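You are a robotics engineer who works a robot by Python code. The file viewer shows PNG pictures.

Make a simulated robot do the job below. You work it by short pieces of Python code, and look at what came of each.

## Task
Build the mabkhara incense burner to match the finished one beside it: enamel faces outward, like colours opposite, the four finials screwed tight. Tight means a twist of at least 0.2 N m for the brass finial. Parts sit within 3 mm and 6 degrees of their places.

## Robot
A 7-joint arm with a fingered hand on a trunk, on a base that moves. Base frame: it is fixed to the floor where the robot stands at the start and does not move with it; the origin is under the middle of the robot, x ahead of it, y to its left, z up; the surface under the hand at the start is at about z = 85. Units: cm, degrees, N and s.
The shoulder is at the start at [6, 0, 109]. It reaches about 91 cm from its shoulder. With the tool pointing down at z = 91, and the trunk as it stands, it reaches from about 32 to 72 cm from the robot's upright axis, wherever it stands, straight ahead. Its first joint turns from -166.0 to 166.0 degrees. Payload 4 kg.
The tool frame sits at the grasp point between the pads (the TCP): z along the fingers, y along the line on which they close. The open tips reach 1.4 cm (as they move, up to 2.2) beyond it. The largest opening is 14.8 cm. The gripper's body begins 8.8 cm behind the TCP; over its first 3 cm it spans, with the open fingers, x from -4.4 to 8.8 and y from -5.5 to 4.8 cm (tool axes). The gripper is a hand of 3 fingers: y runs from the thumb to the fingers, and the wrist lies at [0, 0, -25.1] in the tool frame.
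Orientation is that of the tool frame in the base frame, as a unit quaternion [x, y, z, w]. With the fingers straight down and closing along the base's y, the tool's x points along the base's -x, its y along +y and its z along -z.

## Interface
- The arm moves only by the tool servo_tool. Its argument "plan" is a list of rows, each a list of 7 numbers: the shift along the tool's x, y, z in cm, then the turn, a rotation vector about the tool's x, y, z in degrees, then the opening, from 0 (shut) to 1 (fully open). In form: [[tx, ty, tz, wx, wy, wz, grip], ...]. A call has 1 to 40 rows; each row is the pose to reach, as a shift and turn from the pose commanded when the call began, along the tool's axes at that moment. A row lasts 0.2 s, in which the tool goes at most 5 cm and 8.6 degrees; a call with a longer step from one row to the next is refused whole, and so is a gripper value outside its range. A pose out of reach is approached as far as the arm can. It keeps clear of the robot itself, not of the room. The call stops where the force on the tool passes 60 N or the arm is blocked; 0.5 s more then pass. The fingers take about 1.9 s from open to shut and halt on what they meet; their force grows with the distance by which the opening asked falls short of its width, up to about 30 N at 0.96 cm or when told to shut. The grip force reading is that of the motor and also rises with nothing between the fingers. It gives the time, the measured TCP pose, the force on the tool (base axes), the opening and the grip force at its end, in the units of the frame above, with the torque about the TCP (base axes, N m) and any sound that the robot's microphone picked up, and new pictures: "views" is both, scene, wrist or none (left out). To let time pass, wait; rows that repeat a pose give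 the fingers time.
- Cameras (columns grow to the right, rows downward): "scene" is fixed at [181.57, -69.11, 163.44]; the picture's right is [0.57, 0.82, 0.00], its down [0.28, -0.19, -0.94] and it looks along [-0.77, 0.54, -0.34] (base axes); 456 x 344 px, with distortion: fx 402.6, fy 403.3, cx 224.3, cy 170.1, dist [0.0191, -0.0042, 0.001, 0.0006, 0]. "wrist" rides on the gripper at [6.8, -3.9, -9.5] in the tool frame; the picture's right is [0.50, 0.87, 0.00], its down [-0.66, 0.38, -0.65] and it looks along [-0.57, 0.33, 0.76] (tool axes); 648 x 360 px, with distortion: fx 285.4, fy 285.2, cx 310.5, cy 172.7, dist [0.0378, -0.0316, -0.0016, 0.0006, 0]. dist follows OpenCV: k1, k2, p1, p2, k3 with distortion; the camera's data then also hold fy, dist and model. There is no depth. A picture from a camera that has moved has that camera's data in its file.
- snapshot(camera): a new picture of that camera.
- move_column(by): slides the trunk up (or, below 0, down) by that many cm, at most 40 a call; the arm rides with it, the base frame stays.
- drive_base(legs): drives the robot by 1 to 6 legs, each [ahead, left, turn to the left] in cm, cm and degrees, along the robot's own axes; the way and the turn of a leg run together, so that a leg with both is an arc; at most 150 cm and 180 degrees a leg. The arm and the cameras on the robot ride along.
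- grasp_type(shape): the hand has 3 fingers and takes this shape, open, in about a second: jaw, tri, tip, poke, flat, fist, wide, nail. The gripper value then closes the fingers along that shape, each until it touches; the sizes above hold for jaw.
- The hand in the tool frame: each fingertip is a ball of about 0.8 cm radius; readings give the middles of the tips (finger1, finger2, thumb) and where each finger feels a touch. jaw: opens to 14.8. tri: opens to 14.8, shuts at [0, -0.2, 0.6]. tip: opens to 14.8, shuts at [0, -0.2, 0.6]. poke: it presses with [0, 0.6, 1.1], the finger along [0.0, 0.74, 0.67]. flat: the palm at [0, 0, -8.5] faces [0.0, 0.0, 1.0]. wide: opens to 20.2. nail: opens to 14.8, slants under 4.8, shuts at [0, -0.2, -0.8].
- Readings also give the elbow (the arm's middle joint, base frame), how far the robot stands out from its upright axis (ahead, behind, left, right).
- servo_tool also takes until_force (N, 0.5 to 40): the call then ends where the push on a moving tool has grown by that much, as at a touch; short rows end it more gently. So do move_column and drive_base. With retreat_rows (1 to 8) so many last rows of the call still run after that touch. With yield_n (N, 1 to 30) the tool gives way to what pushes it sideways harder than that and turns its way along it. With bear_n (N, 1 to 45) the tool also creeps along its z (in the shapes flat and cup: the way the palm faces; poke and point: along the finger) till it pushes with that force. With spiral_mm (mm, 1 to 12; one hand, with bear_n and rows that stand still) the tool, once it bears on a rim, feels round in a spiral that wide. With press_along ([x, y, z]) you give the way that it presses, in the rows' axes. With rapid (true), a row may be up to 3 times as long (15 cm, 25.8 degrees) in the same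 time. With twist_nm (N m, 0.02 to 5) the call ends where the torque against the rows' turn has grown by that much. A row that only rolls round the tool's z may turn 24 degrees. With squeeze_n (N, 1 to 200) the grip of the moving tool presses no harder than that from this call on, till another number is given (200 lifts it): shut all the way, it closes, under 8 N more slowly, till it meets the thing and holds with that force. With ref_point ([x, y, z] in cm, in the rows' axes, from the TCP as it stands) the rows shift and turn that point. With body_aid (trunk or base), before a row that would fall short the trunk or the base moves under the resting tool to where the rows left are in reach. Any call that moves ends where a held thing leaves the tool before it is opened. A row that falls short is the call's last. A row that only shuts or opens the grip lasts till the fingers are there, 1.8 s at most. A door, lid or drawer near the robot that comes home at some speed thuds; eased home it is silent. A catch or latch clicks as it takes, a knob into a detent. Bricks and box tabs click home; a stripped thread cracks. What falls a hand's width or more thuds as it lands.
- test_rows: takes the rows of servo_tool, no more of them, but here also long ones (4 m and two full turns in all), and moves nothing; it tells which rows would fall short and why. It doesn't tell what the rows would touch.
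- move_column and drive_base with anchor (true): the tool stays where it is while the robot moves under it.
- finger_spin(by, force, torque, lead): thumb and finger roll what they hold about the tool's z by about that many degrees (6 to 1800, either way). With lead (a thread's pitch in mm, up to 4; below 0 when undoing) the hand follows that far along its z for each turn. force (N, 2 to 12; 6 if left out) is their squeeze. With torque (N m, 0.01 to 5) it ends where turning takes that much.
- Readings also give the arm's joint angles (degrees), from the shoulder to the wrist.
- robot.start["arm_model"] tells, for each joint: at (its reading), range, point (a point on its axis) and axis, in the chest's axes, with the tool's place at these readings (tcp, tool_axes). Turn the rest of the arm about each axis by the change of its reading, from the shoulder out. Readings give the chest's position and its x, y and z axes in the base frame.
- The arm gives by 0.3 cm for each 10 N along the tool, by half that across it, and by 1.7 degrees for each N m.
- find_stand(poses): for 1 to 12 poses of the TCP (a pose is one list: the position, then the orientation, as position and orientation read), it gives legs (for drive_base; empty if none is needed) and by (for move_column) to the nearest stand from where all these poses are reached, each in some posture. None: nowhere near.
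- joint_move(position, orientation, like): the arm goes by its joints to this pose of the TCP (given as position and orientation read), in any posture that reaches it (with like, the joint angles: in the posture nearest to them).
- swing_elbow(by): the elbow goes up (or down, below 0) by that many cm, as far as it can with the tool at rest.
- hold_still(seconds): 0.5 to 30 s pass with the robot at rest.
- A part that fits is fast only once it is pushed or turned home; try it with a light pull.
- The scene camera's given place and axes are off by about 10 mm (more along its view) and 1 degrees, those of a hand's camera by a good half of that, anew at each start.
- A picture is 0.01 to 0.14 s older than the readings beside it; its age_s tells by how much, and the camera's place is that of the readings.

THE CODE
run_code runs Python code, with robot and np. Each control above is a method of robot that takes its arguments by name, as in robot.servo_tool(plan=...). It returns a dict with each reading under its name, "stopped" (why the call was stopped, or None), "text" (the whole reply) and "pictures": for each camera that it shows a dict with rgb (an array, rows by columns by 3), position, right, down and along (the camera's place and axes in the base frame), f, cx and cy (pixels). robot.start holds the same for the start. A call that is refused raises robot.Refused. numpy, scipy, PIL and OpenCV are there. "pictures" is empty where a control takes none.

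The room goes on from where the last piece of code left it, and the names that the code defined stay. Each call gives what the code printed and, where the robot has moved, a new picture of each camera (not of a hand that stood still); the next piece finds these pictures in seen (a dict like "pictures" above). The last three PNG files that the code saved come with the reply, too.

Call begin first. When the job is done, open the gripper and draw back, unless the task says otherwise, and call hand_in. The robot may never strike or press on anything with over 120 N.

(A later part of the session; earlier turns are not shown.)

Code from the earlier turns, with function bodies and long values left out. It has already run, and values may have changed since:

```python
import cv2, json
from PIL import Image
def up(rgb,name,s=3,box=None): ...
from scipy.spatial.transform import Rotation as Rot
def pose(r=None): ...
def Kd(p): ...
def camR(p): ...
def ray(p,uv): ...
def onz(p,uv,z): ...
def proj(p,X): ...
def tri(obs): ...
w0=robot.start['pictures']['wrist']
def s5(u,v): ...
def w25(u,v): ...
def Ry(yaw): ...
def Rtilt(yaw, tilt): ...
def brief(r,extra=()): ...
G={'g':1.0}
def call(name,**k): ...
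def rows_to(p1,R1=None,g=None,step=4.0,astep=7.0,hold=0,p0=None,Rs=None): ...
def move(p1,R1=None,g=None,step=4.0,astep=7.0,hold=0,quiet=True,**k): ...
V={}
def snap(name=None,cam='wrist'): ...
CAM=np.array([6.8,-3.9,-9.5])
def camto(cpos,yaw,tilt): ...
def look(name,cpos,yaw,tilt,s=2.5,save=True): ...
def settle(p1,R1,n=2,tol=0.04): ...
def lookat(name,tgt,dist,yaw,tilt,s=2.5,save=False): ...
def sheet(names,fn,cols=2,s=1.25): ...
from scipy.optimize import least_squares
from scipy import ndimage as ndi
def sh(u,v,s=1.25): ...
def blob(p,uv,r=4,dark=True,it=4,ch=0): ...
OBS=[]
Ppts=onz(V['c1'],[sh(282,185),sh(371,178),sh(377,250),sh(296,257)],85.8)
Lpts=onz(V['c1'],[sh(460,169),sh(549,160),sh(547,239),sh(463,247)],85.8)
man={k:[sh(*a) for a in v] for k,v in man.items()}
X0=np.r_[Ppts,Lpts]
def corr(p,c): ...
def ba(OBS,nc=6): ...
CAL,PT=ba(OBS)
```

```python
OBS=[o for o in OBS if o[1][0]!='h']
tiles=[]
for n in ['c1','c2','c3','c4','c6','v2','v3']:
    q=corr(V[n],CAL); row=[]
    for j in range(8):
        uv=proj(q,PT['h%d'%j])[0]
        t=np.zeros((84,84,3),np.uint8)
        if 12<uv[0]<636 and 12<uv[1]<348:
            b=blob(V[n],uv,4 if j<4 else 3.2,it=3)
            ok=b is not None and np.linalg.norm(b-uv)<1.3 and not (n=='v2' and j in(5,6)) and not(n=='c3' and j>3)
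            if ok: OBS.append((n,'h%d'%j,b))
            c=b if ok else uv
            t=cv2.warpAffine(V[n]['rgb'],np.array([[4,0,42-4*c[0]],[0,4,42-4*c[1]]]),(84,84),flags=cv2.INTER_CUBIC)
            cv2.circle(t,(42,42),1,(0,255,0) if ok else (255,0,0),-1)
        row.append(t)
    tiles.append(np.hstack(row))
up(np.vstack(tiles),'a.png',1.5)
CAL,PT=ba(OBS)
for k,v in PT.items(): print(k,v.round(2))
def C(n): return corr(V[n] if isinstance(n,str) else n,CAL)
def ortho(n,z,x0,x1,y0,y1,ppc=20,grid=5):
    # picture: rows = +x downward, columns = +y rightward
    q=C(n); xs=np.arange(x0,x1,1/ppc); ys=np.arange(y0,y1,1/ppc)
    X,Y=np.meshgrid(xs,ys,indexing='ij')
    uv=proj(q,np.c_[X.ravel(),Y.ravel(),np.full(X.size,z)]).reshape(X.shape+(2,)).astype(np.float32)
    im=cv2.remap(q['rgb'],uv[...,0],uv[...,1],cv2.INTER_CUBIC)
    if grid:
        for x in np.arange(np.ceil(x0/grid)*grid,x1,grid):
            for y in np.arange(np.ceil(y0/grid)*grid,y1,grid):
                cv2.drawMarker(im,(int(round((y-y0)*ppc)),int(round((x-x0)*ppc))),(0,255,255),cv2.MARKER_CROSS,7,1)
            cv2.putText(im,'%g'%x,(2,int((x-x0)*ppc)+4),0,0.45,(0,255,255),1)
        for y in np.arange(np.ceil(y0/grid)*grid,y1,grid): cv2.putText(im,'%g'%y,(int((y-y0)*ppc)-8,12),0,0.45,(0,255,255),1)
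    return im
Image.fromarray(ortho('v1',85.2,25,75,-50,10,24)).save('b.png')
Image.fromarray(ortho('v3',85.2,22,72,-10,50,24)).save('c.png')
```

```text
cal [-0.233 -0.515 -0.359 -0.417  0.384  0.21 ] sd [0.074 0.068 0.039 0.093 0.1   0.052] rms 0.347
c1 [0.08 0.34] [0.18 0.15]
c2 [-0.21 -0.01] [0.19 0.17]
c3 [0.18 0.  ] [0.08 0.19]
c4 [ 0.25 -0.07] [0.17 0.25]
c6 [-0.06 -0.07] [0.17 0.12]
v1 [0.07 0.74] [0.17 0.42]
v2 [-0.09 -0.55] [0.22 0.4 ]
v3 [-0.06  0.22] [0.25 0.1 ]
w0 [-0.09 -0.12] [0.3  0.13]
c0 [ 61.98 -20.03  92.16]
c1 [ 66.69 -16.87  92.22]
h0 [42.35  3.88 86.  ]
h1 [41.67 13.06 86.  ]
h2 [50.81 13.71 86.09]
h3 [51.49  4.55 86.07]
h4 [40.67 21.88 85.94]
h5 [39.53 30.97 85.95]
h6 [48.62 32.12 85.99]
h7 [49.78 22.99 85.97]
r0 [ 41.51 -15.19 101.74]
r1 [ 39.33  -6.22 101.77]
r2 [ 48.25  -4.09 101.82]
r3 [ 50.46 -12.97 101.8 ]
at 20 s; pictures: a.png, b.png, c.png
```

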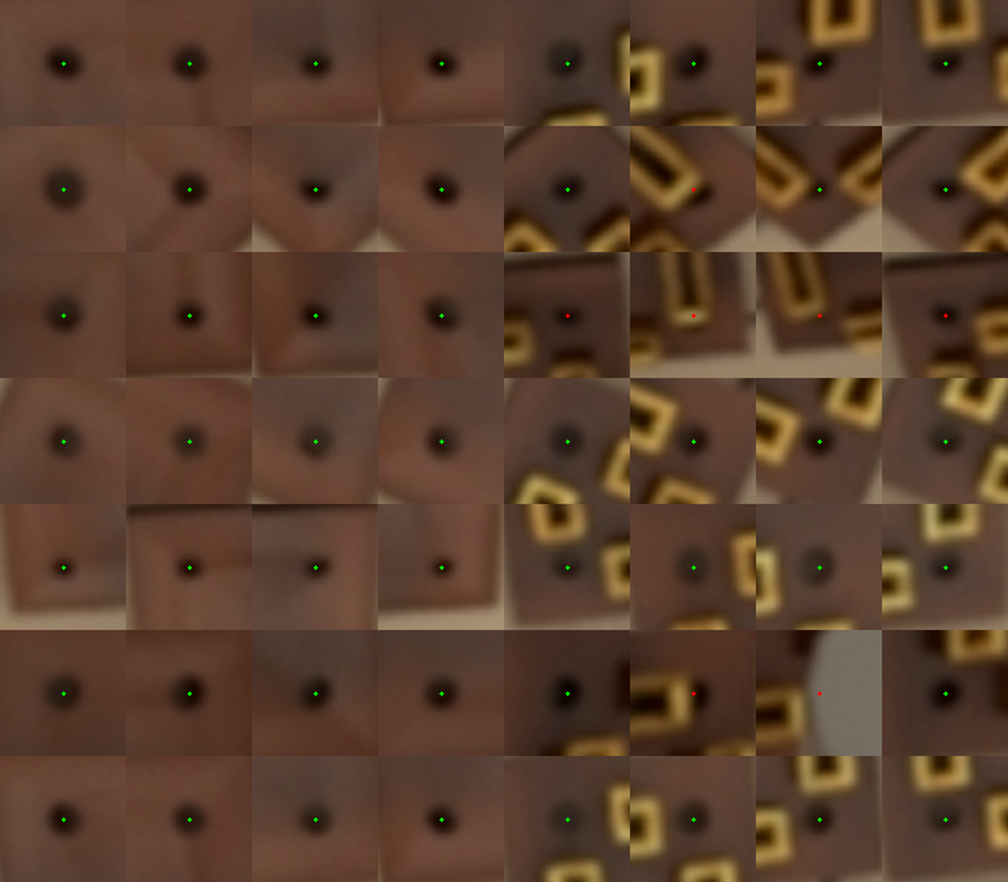

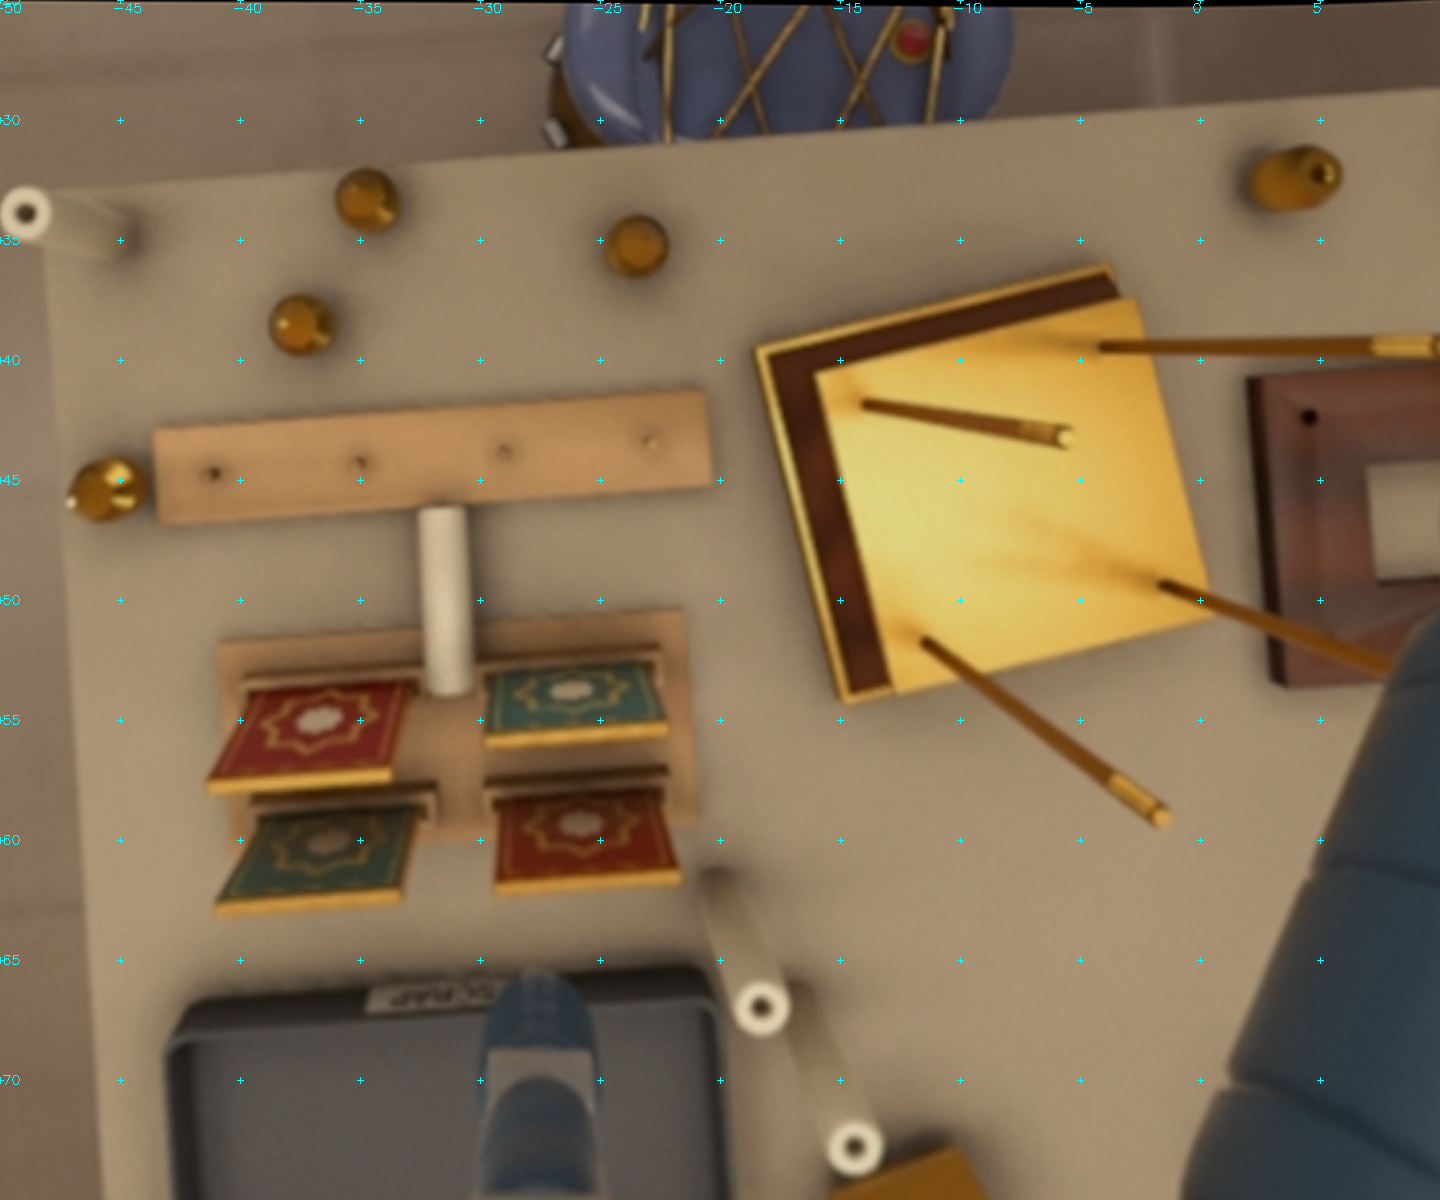

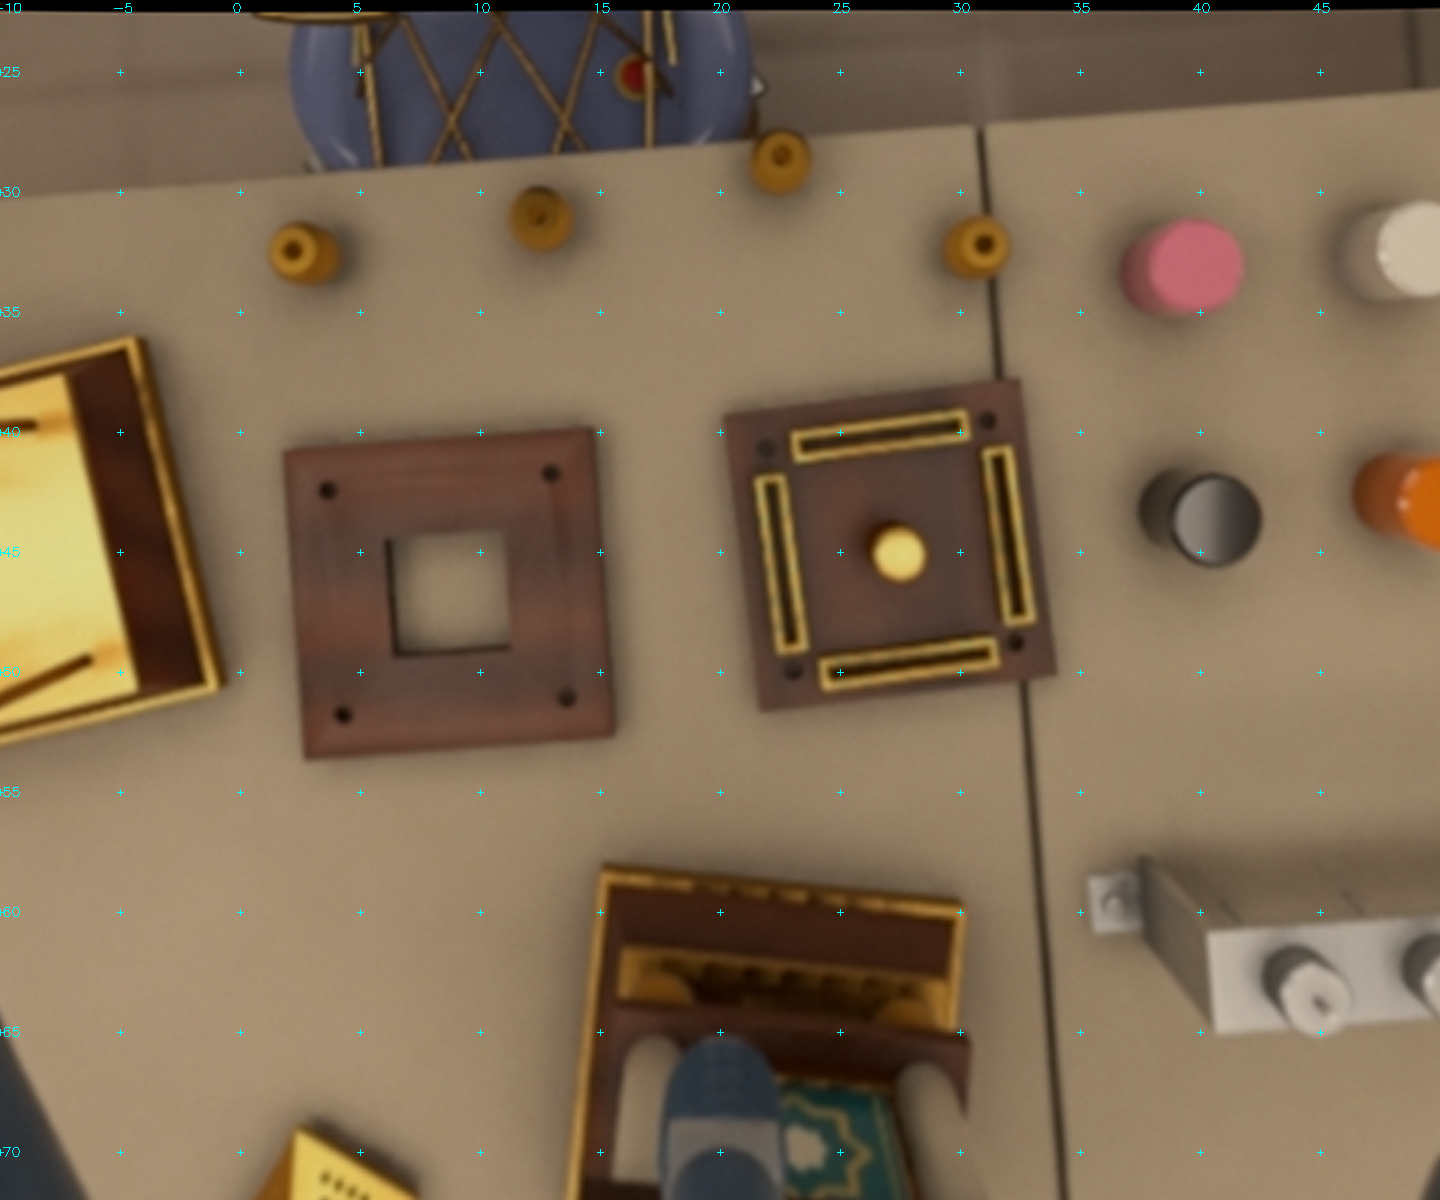

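```python
move([42,15,120],Rtilt(-60,5))
look('m1',[42,22,118],-30,-5)
look('m2',[64,-2,120],55,-2)
look('m3',[64,-5,121],-30,25)
```

```text
m1 tcp [ 50.63  21.96 109.13] cam [ 41.86  22.16 118.09] J [-31.4, 21.5, -5.1, 83.4, -0.6, 70.9, -33.2]
m2 tcp [ 64.5    6.09 110.77] cam [ 63.77  -2.01 119.95] J [-2.7, 46.3, 6.3, 39.5, -2.3, 94.1, -138.2]
!! move: None err 9.35
m3 tcp [ 65.     4.   110.38] cam [ 62.86  -3.14 120.37] J [-3.4, 59.3, 5.5, 15.0, -5.8, 109.7, -124.2]
at 28 s; pictures: scene, wrist, m1.png, m2.png, m3.png
```

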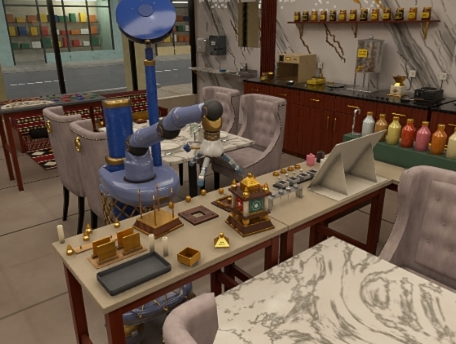

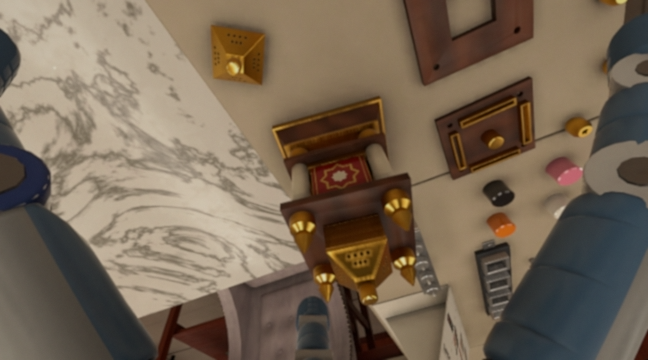

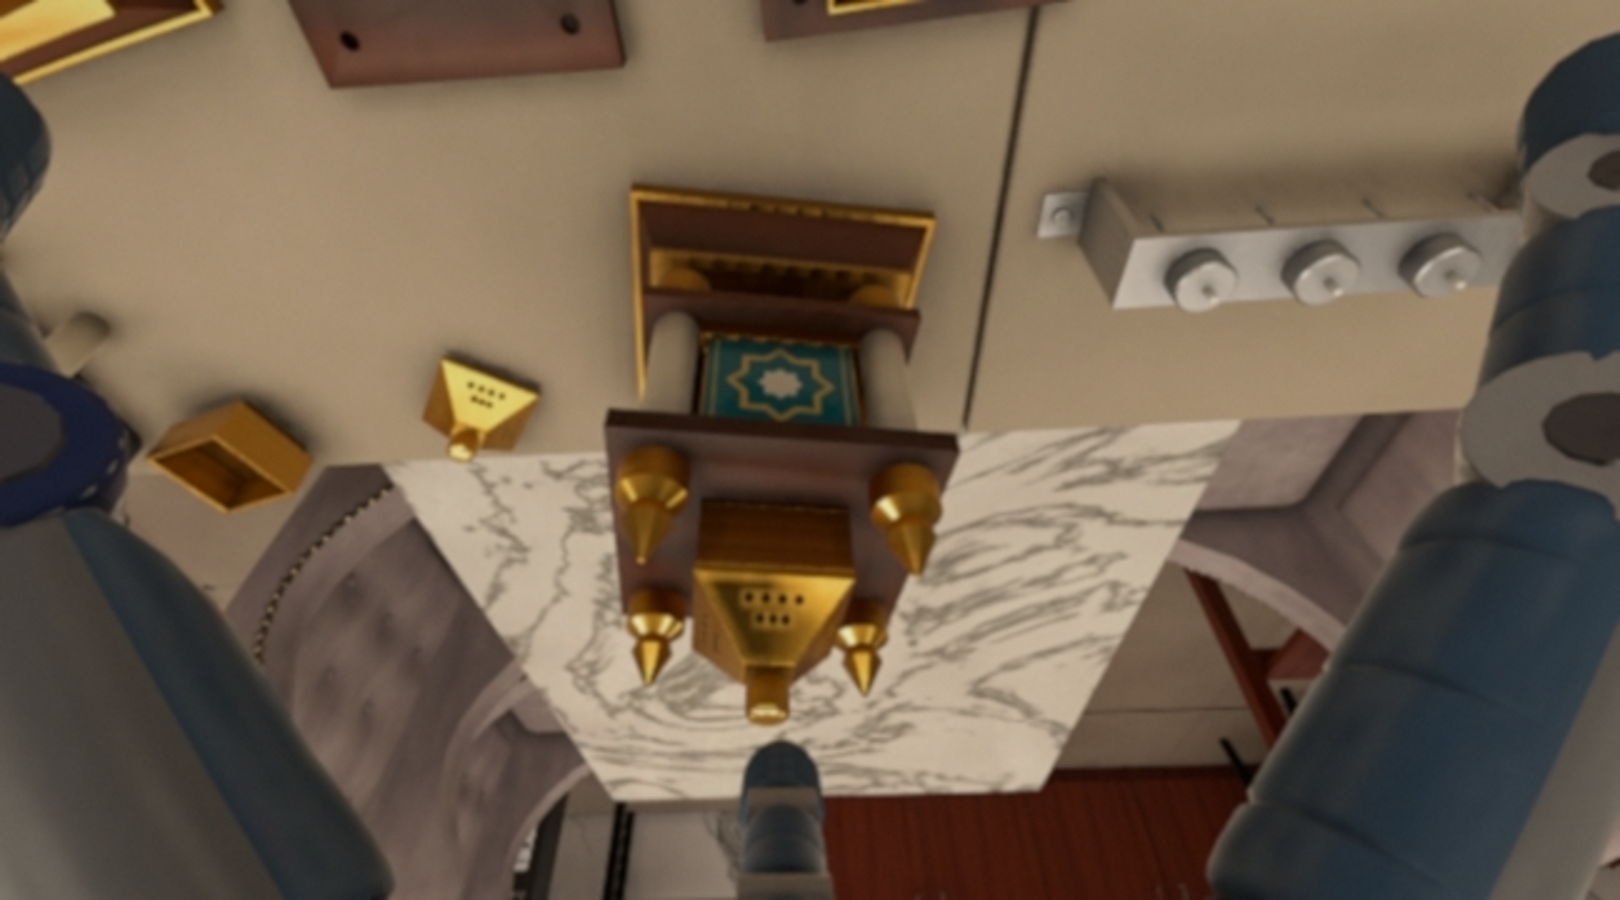

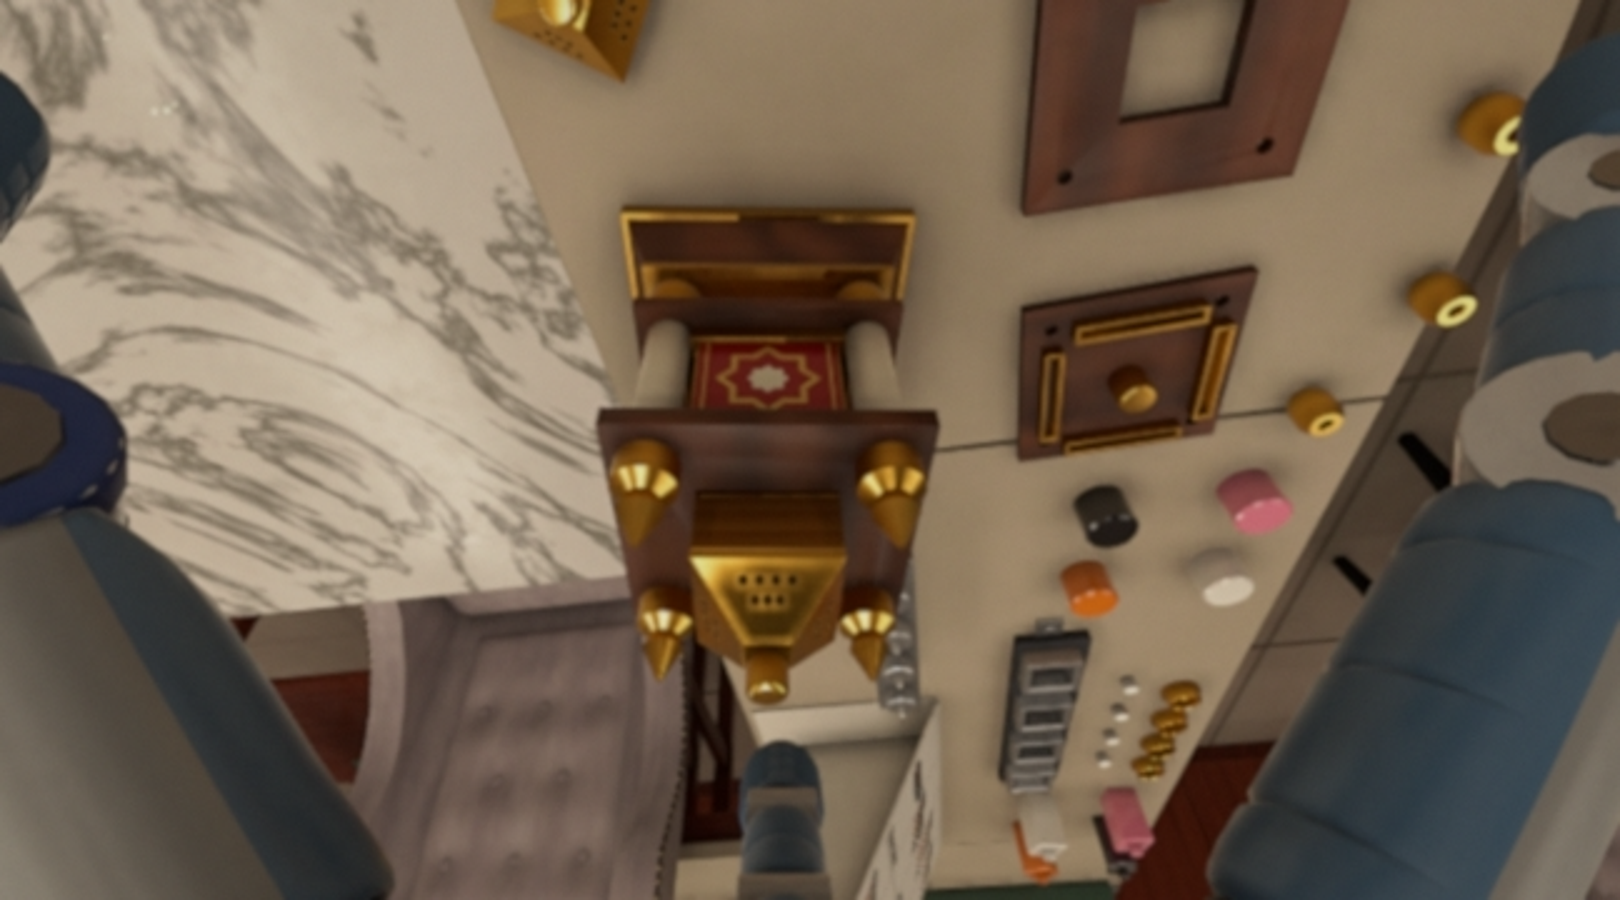

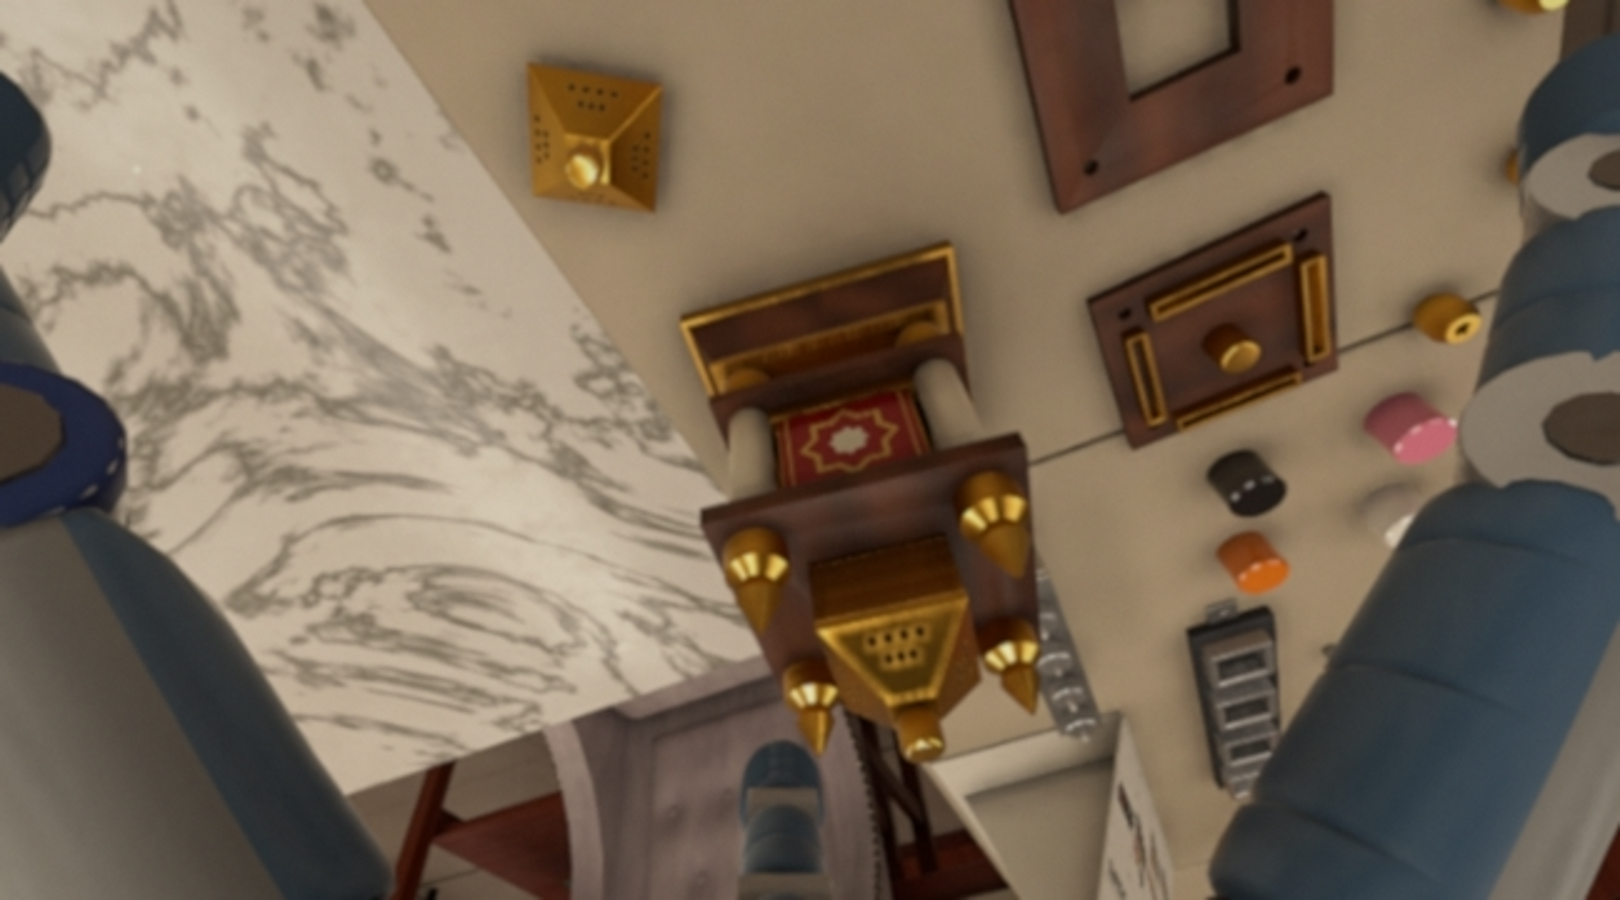

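```python
def T(*a):
    X,e=tri([(C(n),w25(*uv)) for n,uv in a]); return X.round(2),e
print('top plate corner top',T(('m1',(608,425)),('m2',(937,424)),('m3',(1026,449))))
print('top plate corner bot',T(('m1',(609,409)),('m2',(935,411)),('m3',(1020,435))))
print('finial tip',T(('m1',(641,562)),('m2',(903,546)),('m3',(1019,576))))
print('finial tip',T(('m1',(649,684)),('m2',(637,546)),('m3',(762,630))))
print('finial tip',T(('m1',(917,574)),('m2',(874,679)),('m3',(1034,712))))
print('finial tip',T(('m1',(865,693)),('m2',(660,679)),('m3',(821,753))))
print('lid knob',T(('m1',(768,712)),('m2',(767,690)),('m3',(925,746))))
print('cup corner bottom',T(('m1',(704,503)),('m2',(839,492)),('m3',(948,536))))
print('cup corner top',T(('m1',(695,570)),('m2',(845,553)),('m3',(968,597))))
print('base corner',T(('m1',(632,186)),('m2',(915,211)),('m3',(950,242))))
print('base top corner',T(('m1',(651,250)),('m2',(893,265)),('m3',(944,301))))
print('lower plate corner',T(('m1',(645,288)),('m2',(903,301)),('m3',(963,336))))
print('L knob',T(('m2',(1137,396)),('m3',(1240,354)),('v3',(906,428))))
print('lid part knob',T(('m1',(460,452)),('m3',(583,171)),('v2',(932,866))))
move([55,4,116],Rtilt(30,5))
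move([45,8,116],Rtilt(0,10))
look('b1',[33,15,113],-30,20)
look('b2',[42,0,115],50,5)
```

```text
top plate corner top (array([ 59.27,  16.09, 100.35]), [[-0.0, -0.0], [0.4, 1.3], [-0.8, -1.1]])
top plate corner bot (array([59.22, 16.04, 99.62]), [[0.2, 0.2], [0.4, 0.8], [-0.6, -0.9]])
finial tip (array([ 61.14,  17.54, 104.76]), [[-0.4, -0.6], [-0.3, 1.0], [-0.1, -0.4]])
finial tip (array([ 70.28,  16.66, 104.72]), [[-0.3, -0.7], [-0.6, 0.6], [0.2, 0.2]])
finial tip (array([ 62.  ,  26.79, 104.76]), [[0.2, 0.4], [0.2, 0.4], [-0.3, -0.7]])
finial tip (array([ 71.23,  25.86, 104.78]), [[-0.0, -0.1], [0.0, 0.5], [-0.2, -0.5]])
lid knob (array([ 66.19,  21.72, 107.63]), [[-0.2, -0.5], [0.2, 0.9], [-0.5, -0.3]])
cup corner bottom (array([ 63.05,  19.18, 100.75]), [[-0.6, -0.9], [0.2, 1.6], [-0.9, -0.5]])
cup corner top (array([ 63.05,  19.1 , 103.84]), [[-0.3, -0.5], [0.2, 1.6], [-0.8, -1.0]])
base corner (array([58.03, 15.05, 85.37]), [[-0.3, -0.3], [-0.4, 0.3], [0.1, -0.0]])
base top corner (array([59.48, 16.18, 88.67]), [[-0.3, -0.3], [-0.0, 0.8], [-0.3, -0.4]])
lower plate corner (array([59.4 , 16.29, 91.82]), [[-0.3, -0.3], [0.0, 1.5], [-0.6, -1.0]])
L knob (array([44.57, 26.97, 87.54]), [[0.3, 0.2], [-0.4, -0.1], [0.0, 0.0]])
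lid part knob (array([72.33,  3.65, 89.88]), [[-0.1, 0.4], [0.3, 1.1], [-0.8, -0.7]])
b1 tcp [ 37.18  14.85 101.57] cam [ 32.98  14.93 113.1 ] J [-21.8, 17.6, -1.6, 106.5, 7.6, 75.3, -43.1]
b2 tcp [ 43.35   6.7  104.9 ] cam [ 4.1950e+01 -7.0000e-02  1.1501e+02] J [-9.3, 8.3, 4.1, 109.9, -5.6, 63.9, -124.2]
at 35 s; pictures: scene, wrist, b1.png, b2.png
```

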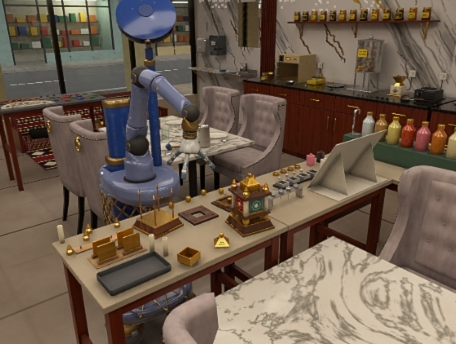

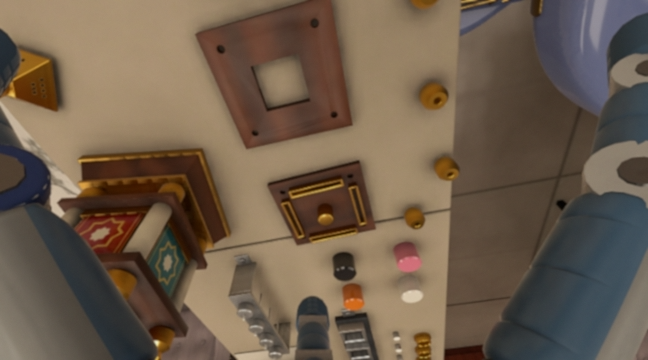

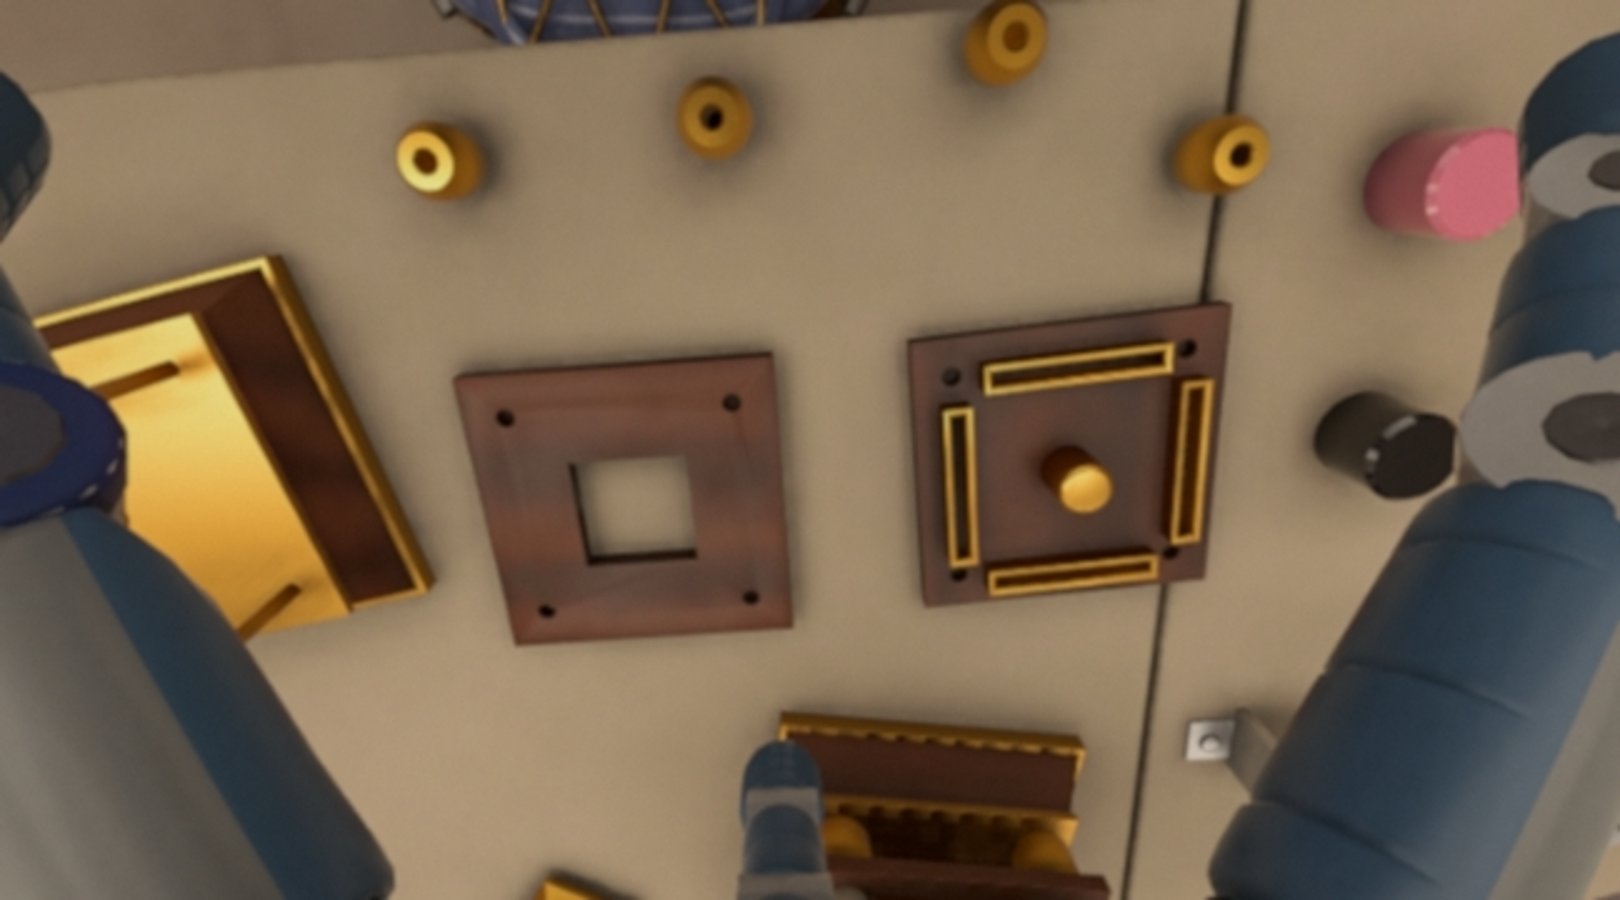

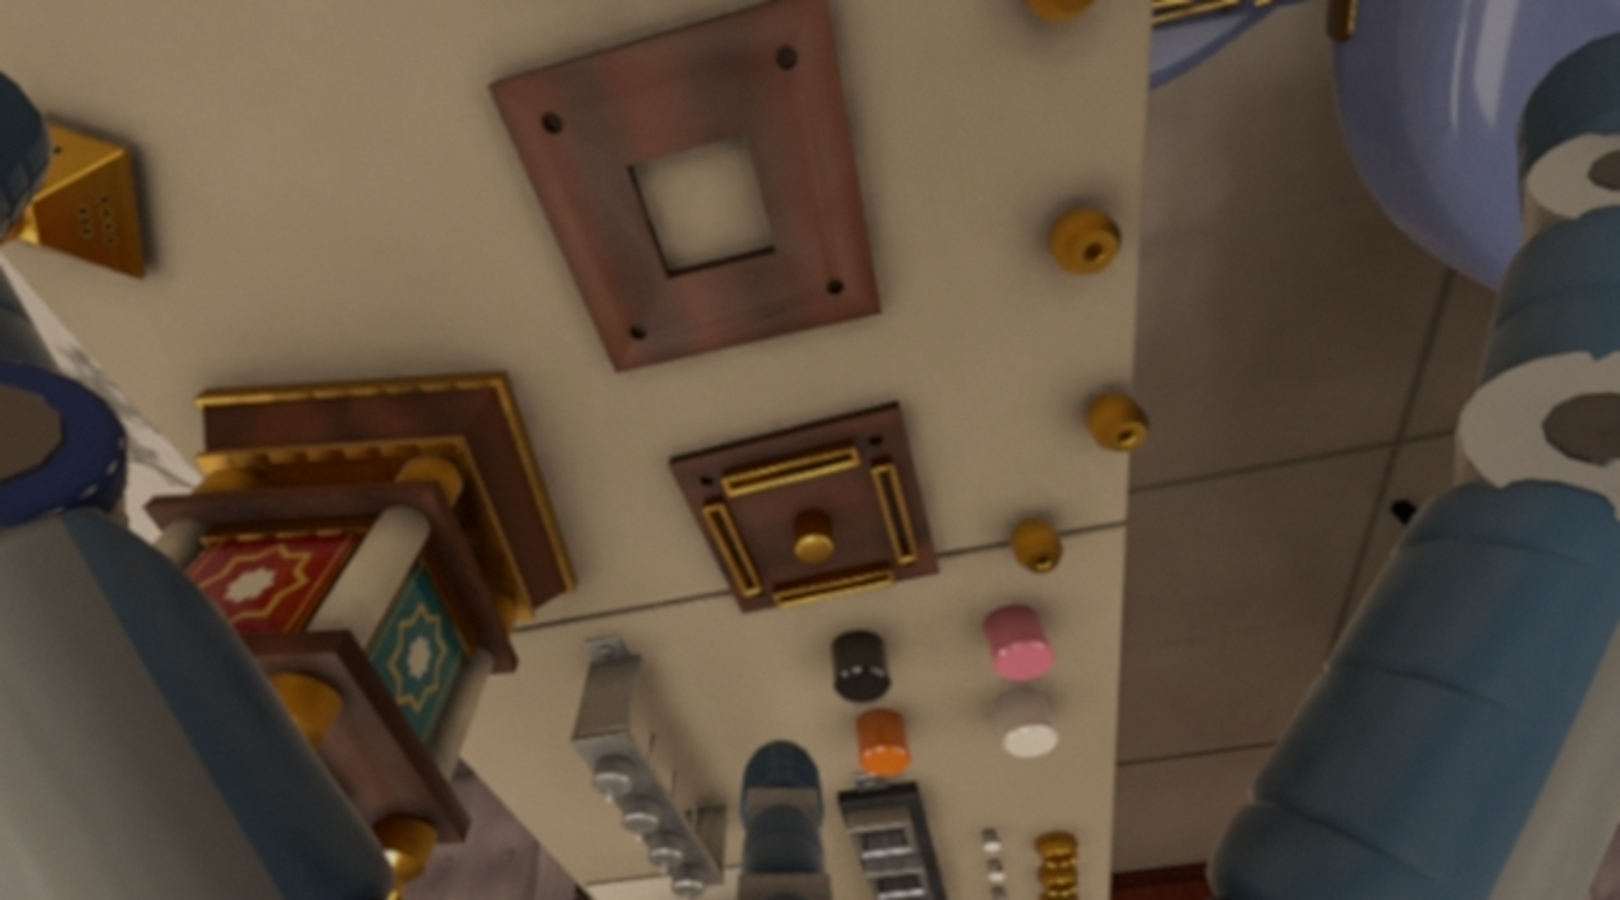

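```python
B=[T(('b1',(425,160)),('v3',(452,202)),('v2',(946,108))),
   T(('b1',(713,118)),('v3',(641,176)),('v2',(1151,77)),('b2',(1094,250))),
   T(('b1',(1015,36)),('v3',(827,126)),('v2',(1364,23)),('b2',(1125,435))),
   T(('b1',(1240,154)),('v3',(980,197)),('b2',(1042,558)))]
for b in B: print(b)
move([45,12,108],Ry(0))
ims=[];scs=[]
for shp in ['jaw','tip','nail']:
    r=call('grasp_type',shape=shp)
    for g in [0.5,0.3,0.16,0.03]:
        r=call('servo_tool',plan=[[0,0,0,0,0,0,g]]*2)
        print(shp,g,r['grip_width'],r['fingertips'],r['grip_force'],r['t'])
        if g in(0.3,0.03):
            ims.append(snap()['rgb']); scs.append(snap(cam='scene')['rgb'][90:190,160:240])
sheet(ims,'a.png',2,1.0); up(np.hstack(scs),'b.png',3.3)
print(r['text'])
```

```text
(array([32.6 ,  3.06, 87.21]), [[0.8, 1.7], [-0.1, -0.6], [-0.2, -0.6]])
(array([31.2 , 12.78, 87.08]), [[0.5, 1.1], [-0.4, -1.0], [-0.2, -0.4], [-0.9, 0.3]])
(array([28.89, 22.42, 87.43]), [[-0.1, 1.5], [0.1, -0.7], [-0.2, 0.1], [0.3, -0.1]])
(array([32.38, 30.42, 87.35]), [[-0.2, 1.0], [0.2, -0.4], [0.3, -0.2]])
jaw 0.5 7.34 [[3.84, 2.18, 0.61], [-3.88, 2.29, 0.58], [0.06, -4.52, 0.63]] 0.1 40.5
jaw 0.3 4.25 [[2.43, 1.36, 0.63], [-2.43, 1.35, 0.6], [-0.02, -3.01, 0.55]] 0.0 42.0
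jaw 0.16 2.23 [[1.3, 0.78, 0.41], [-1.25, 0.67, 0.36], [0.01, -1.72, 0.5]] 0.1 43.4
jaw 0.03 0.46 [[0.83, 0.46, 0.66], [-0.88, 0.53, 0.62], [-0.05, -1.01, 0.59]] 0.1 44.6
tip 0.5 7.34 [[3.81, 2.22, 0.64], [-3.85, 2.26, 0.54], [-0.06, -4.51, 0.58]] 0.1 47.6
tip 0.3 4.34 [[2.53, 1.51, 0.58], [-2.62, 1.48, 0.57], [-0.05, -3.11, 0.59]] 0.1 49.2
tip 0.16 2.24 [[1.56, 0.89, 0.55], [-1.47, 0.87, 0.51], [0.03, -1.93, 0.57]] 0.0 50.5
tip 0.03 0.4 [[0.78, 0.49, 0.62], [-0.84, 0.51, 0.59], [-0.02, -1.02, 0.55]] 0.0 52.0
nail 0.5 7.39 [[3.88, 2.27, 0.63], [-3.88, 2.37, 0.59], [-0.04, -4.48, 0.62]] 0.1 54.9
nail 0.3 4.22 [[2.52, 1.48, -0.85], [-2.61, 1.48, -0.78], [0.03, -2.97, -0.8]] 0.0 56.4
nail 0.16 2.34 [[1.6, 1.01, -0.78], [-1.67, 1.01, -0.78], [0.0, -1.95, -0.8]] 0.1 57.8
nail 0.03 0.34 [[0.8, 0.45, -0.75], [-0.9, 0.53, -0.84], [-0.02, -0.92, -0.86]] 0.0 59.3
t: 59.3
position: [44.84, 11.93, 108.04]
orientation: [0.002, 1.0, -0.001, -0.001]
contact_force: [-0.2, -0.2, 0.8]
mean force: [0.0, 0.23, 0.07]
torque: [0.0, -0.01, 0.01]
grip_width: 0.34
grip_force: 0.0
shape: nail
fingertips: [[0.8, 0.45, -0.75], [-0.9, 0.53, -0.84], [-0.02, -0.92, -0.86]]
joint angles: [-14.9, 9.9, 2.6, 101.8, -0.4, 68.6, -72.2]
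elbow: [14.99, 2.75, 141.88]
joints allow a turn about the tool's z of: [250.0, -100.0]
trunk travel left (down, up): [-52.5, 6.5]
robot x, y, heading: [-0.24, -0.27, 0.2]
stands out: [50.9, 28.5, 30.8, 26.1]
chest position: [0.06, 0.09, 109.17]
chest axes: [[1.0, 0.0, 0.0], [0.0, 1.0, -0.0001], [0.0, 0.0001, 1.0]]
at 59 s; pictures: scene, wrist, a.png, b.png
```

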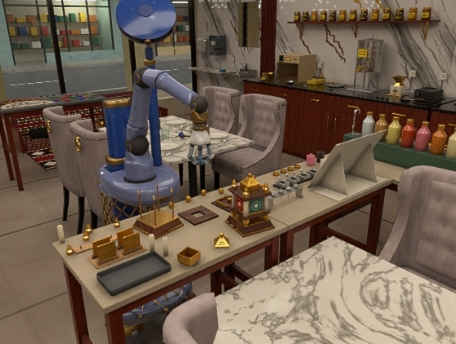

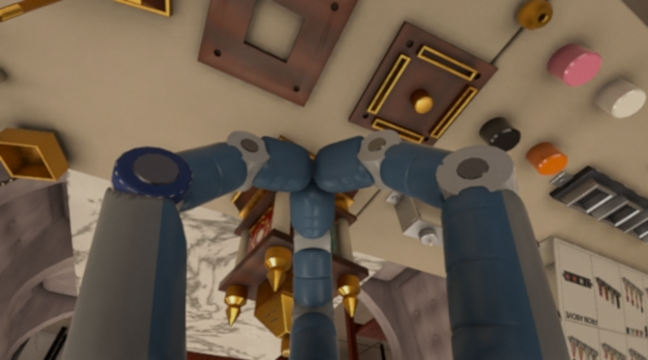

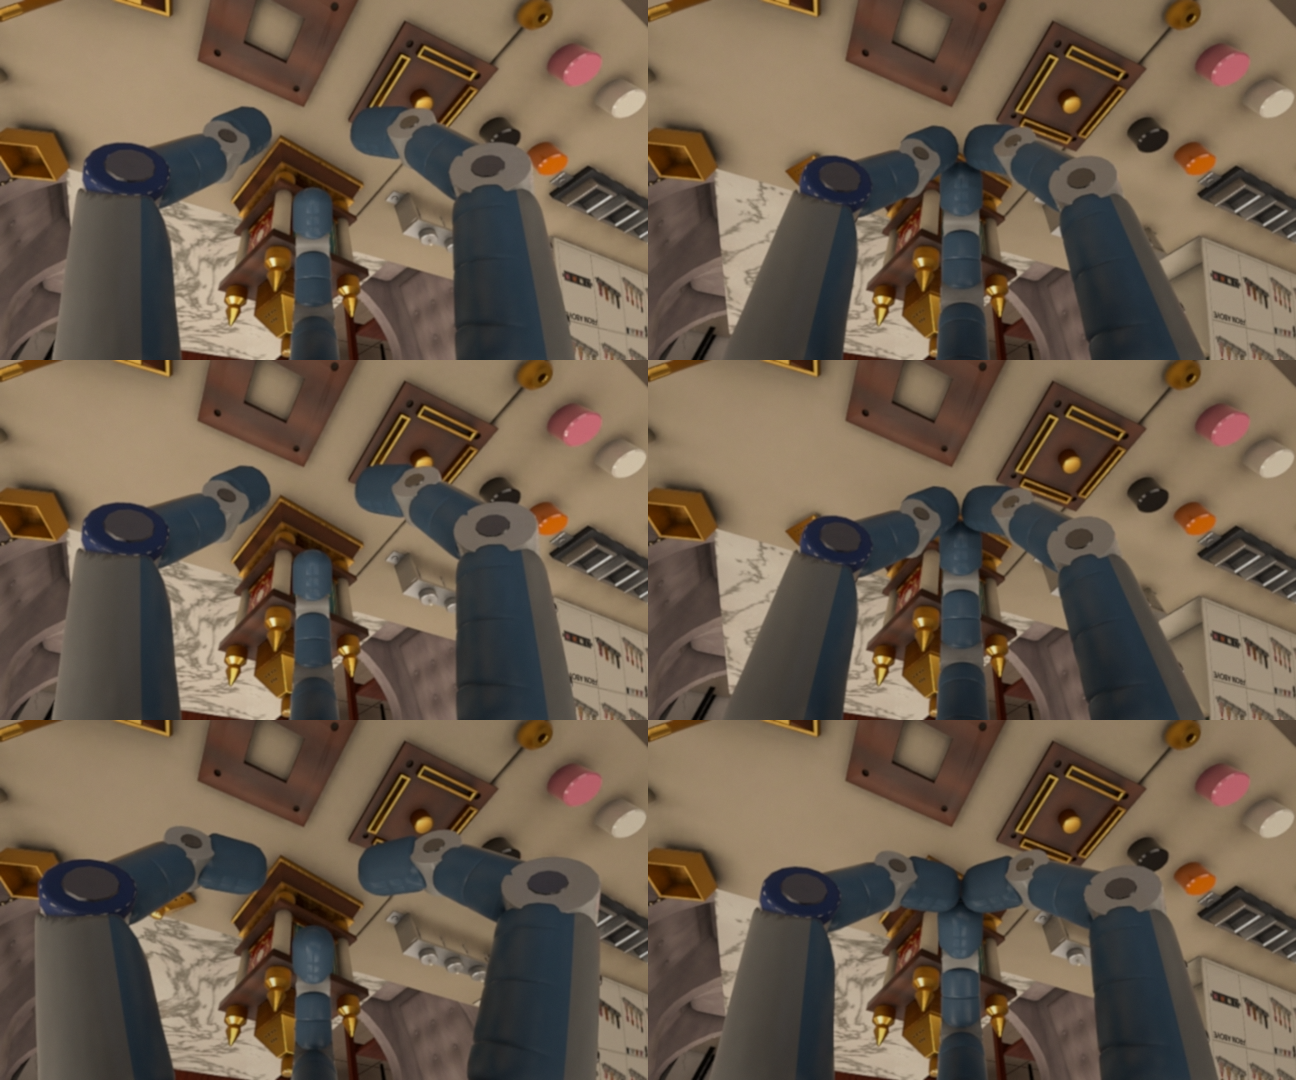

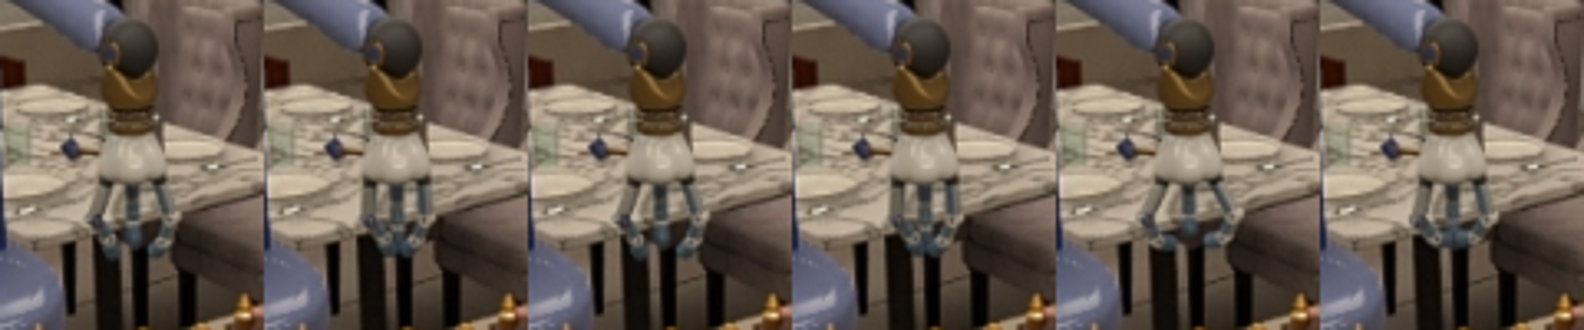

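```python
call('grasp_type',shape='wide'); G['g']=1.0
BC=np.mean([PT['r%d'%i] for i in range(4)],0); print(BC)
def az(a): return np.array([np.cos(np.radians(a)),np.sin(np.radians(a)),0])
move([45,0,108],Ry(20))
for i,yaw in enumerate([60,-16,-106,-190]):
    p=np.r_[BC[:2],105.5]-az(yaw+30)*3.0
    r=move(p,Ry(yaw),hold=1); e0=pose()[0]-p
    r=move(p,Ry(yaw),hold=1); e1=pose()[0]-p
    r=move(p,Ry(yaw),hold=1); e2=pose()[0]-p
    print(yaw,e0.round(2),e1.round(2),e2.round(2),(pose()[1]*Ry(yaw).inv()).as_rotvec(degrees=True).round(2),r['joint angles'])
    snap('r%d'%i)
ims=[]
for i in range(4):
    im=V['r%d'%i]['rgb'].copy()
    for uv in proj(C('r%d'%i),[PT['r%d'%j] for j in range(4)]): cv2.circle(im,tuple(int(round(a)) for a in uv),1,(0,255,0),-1)
    ims.append(im)
sheet(ims,'a.png')
```

```text
[ 44.88860084  -9.61800796 101.78096496]
60 [-0.04 -0.15 -0.01] [ 0.12  0.02 -0.17] [-0.06  0.02  0.14] [ 0.27 -0.24  0.26] [12.9, 11.1, -5.9, 104.6, 1.5, 64.3, -169.7]
-16 [ 0.21 -0.05 -0.01] [-0.09  0.    0.05] [ 0.   -0.05  0.12] [-0.1   0.13 -0.44] [5.9, 6.0, -10.9, 111.4, 1.1, 62.8, -90.9]
-106 [-0.    0.17 -0.2 ] [-0.13 -0.08 -0.07] [0.18 0.02 0.14] [-0.21  0.27 -0.01] [-8.2, 8.5, -19.8, 108.4, 2.9, 63.8, 3.4]
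-190 [-0.13 -0.02  0.  ] [-0.05  0.01  0.06] [-0.04  0.01  0.05] [ 0.1  -0.12  0.13] [-12.8, 15.5, -29.1, 100.9, 8.3, 65.6, 81.0]
at 76 s; pictures: scene, wrist, a.png
```

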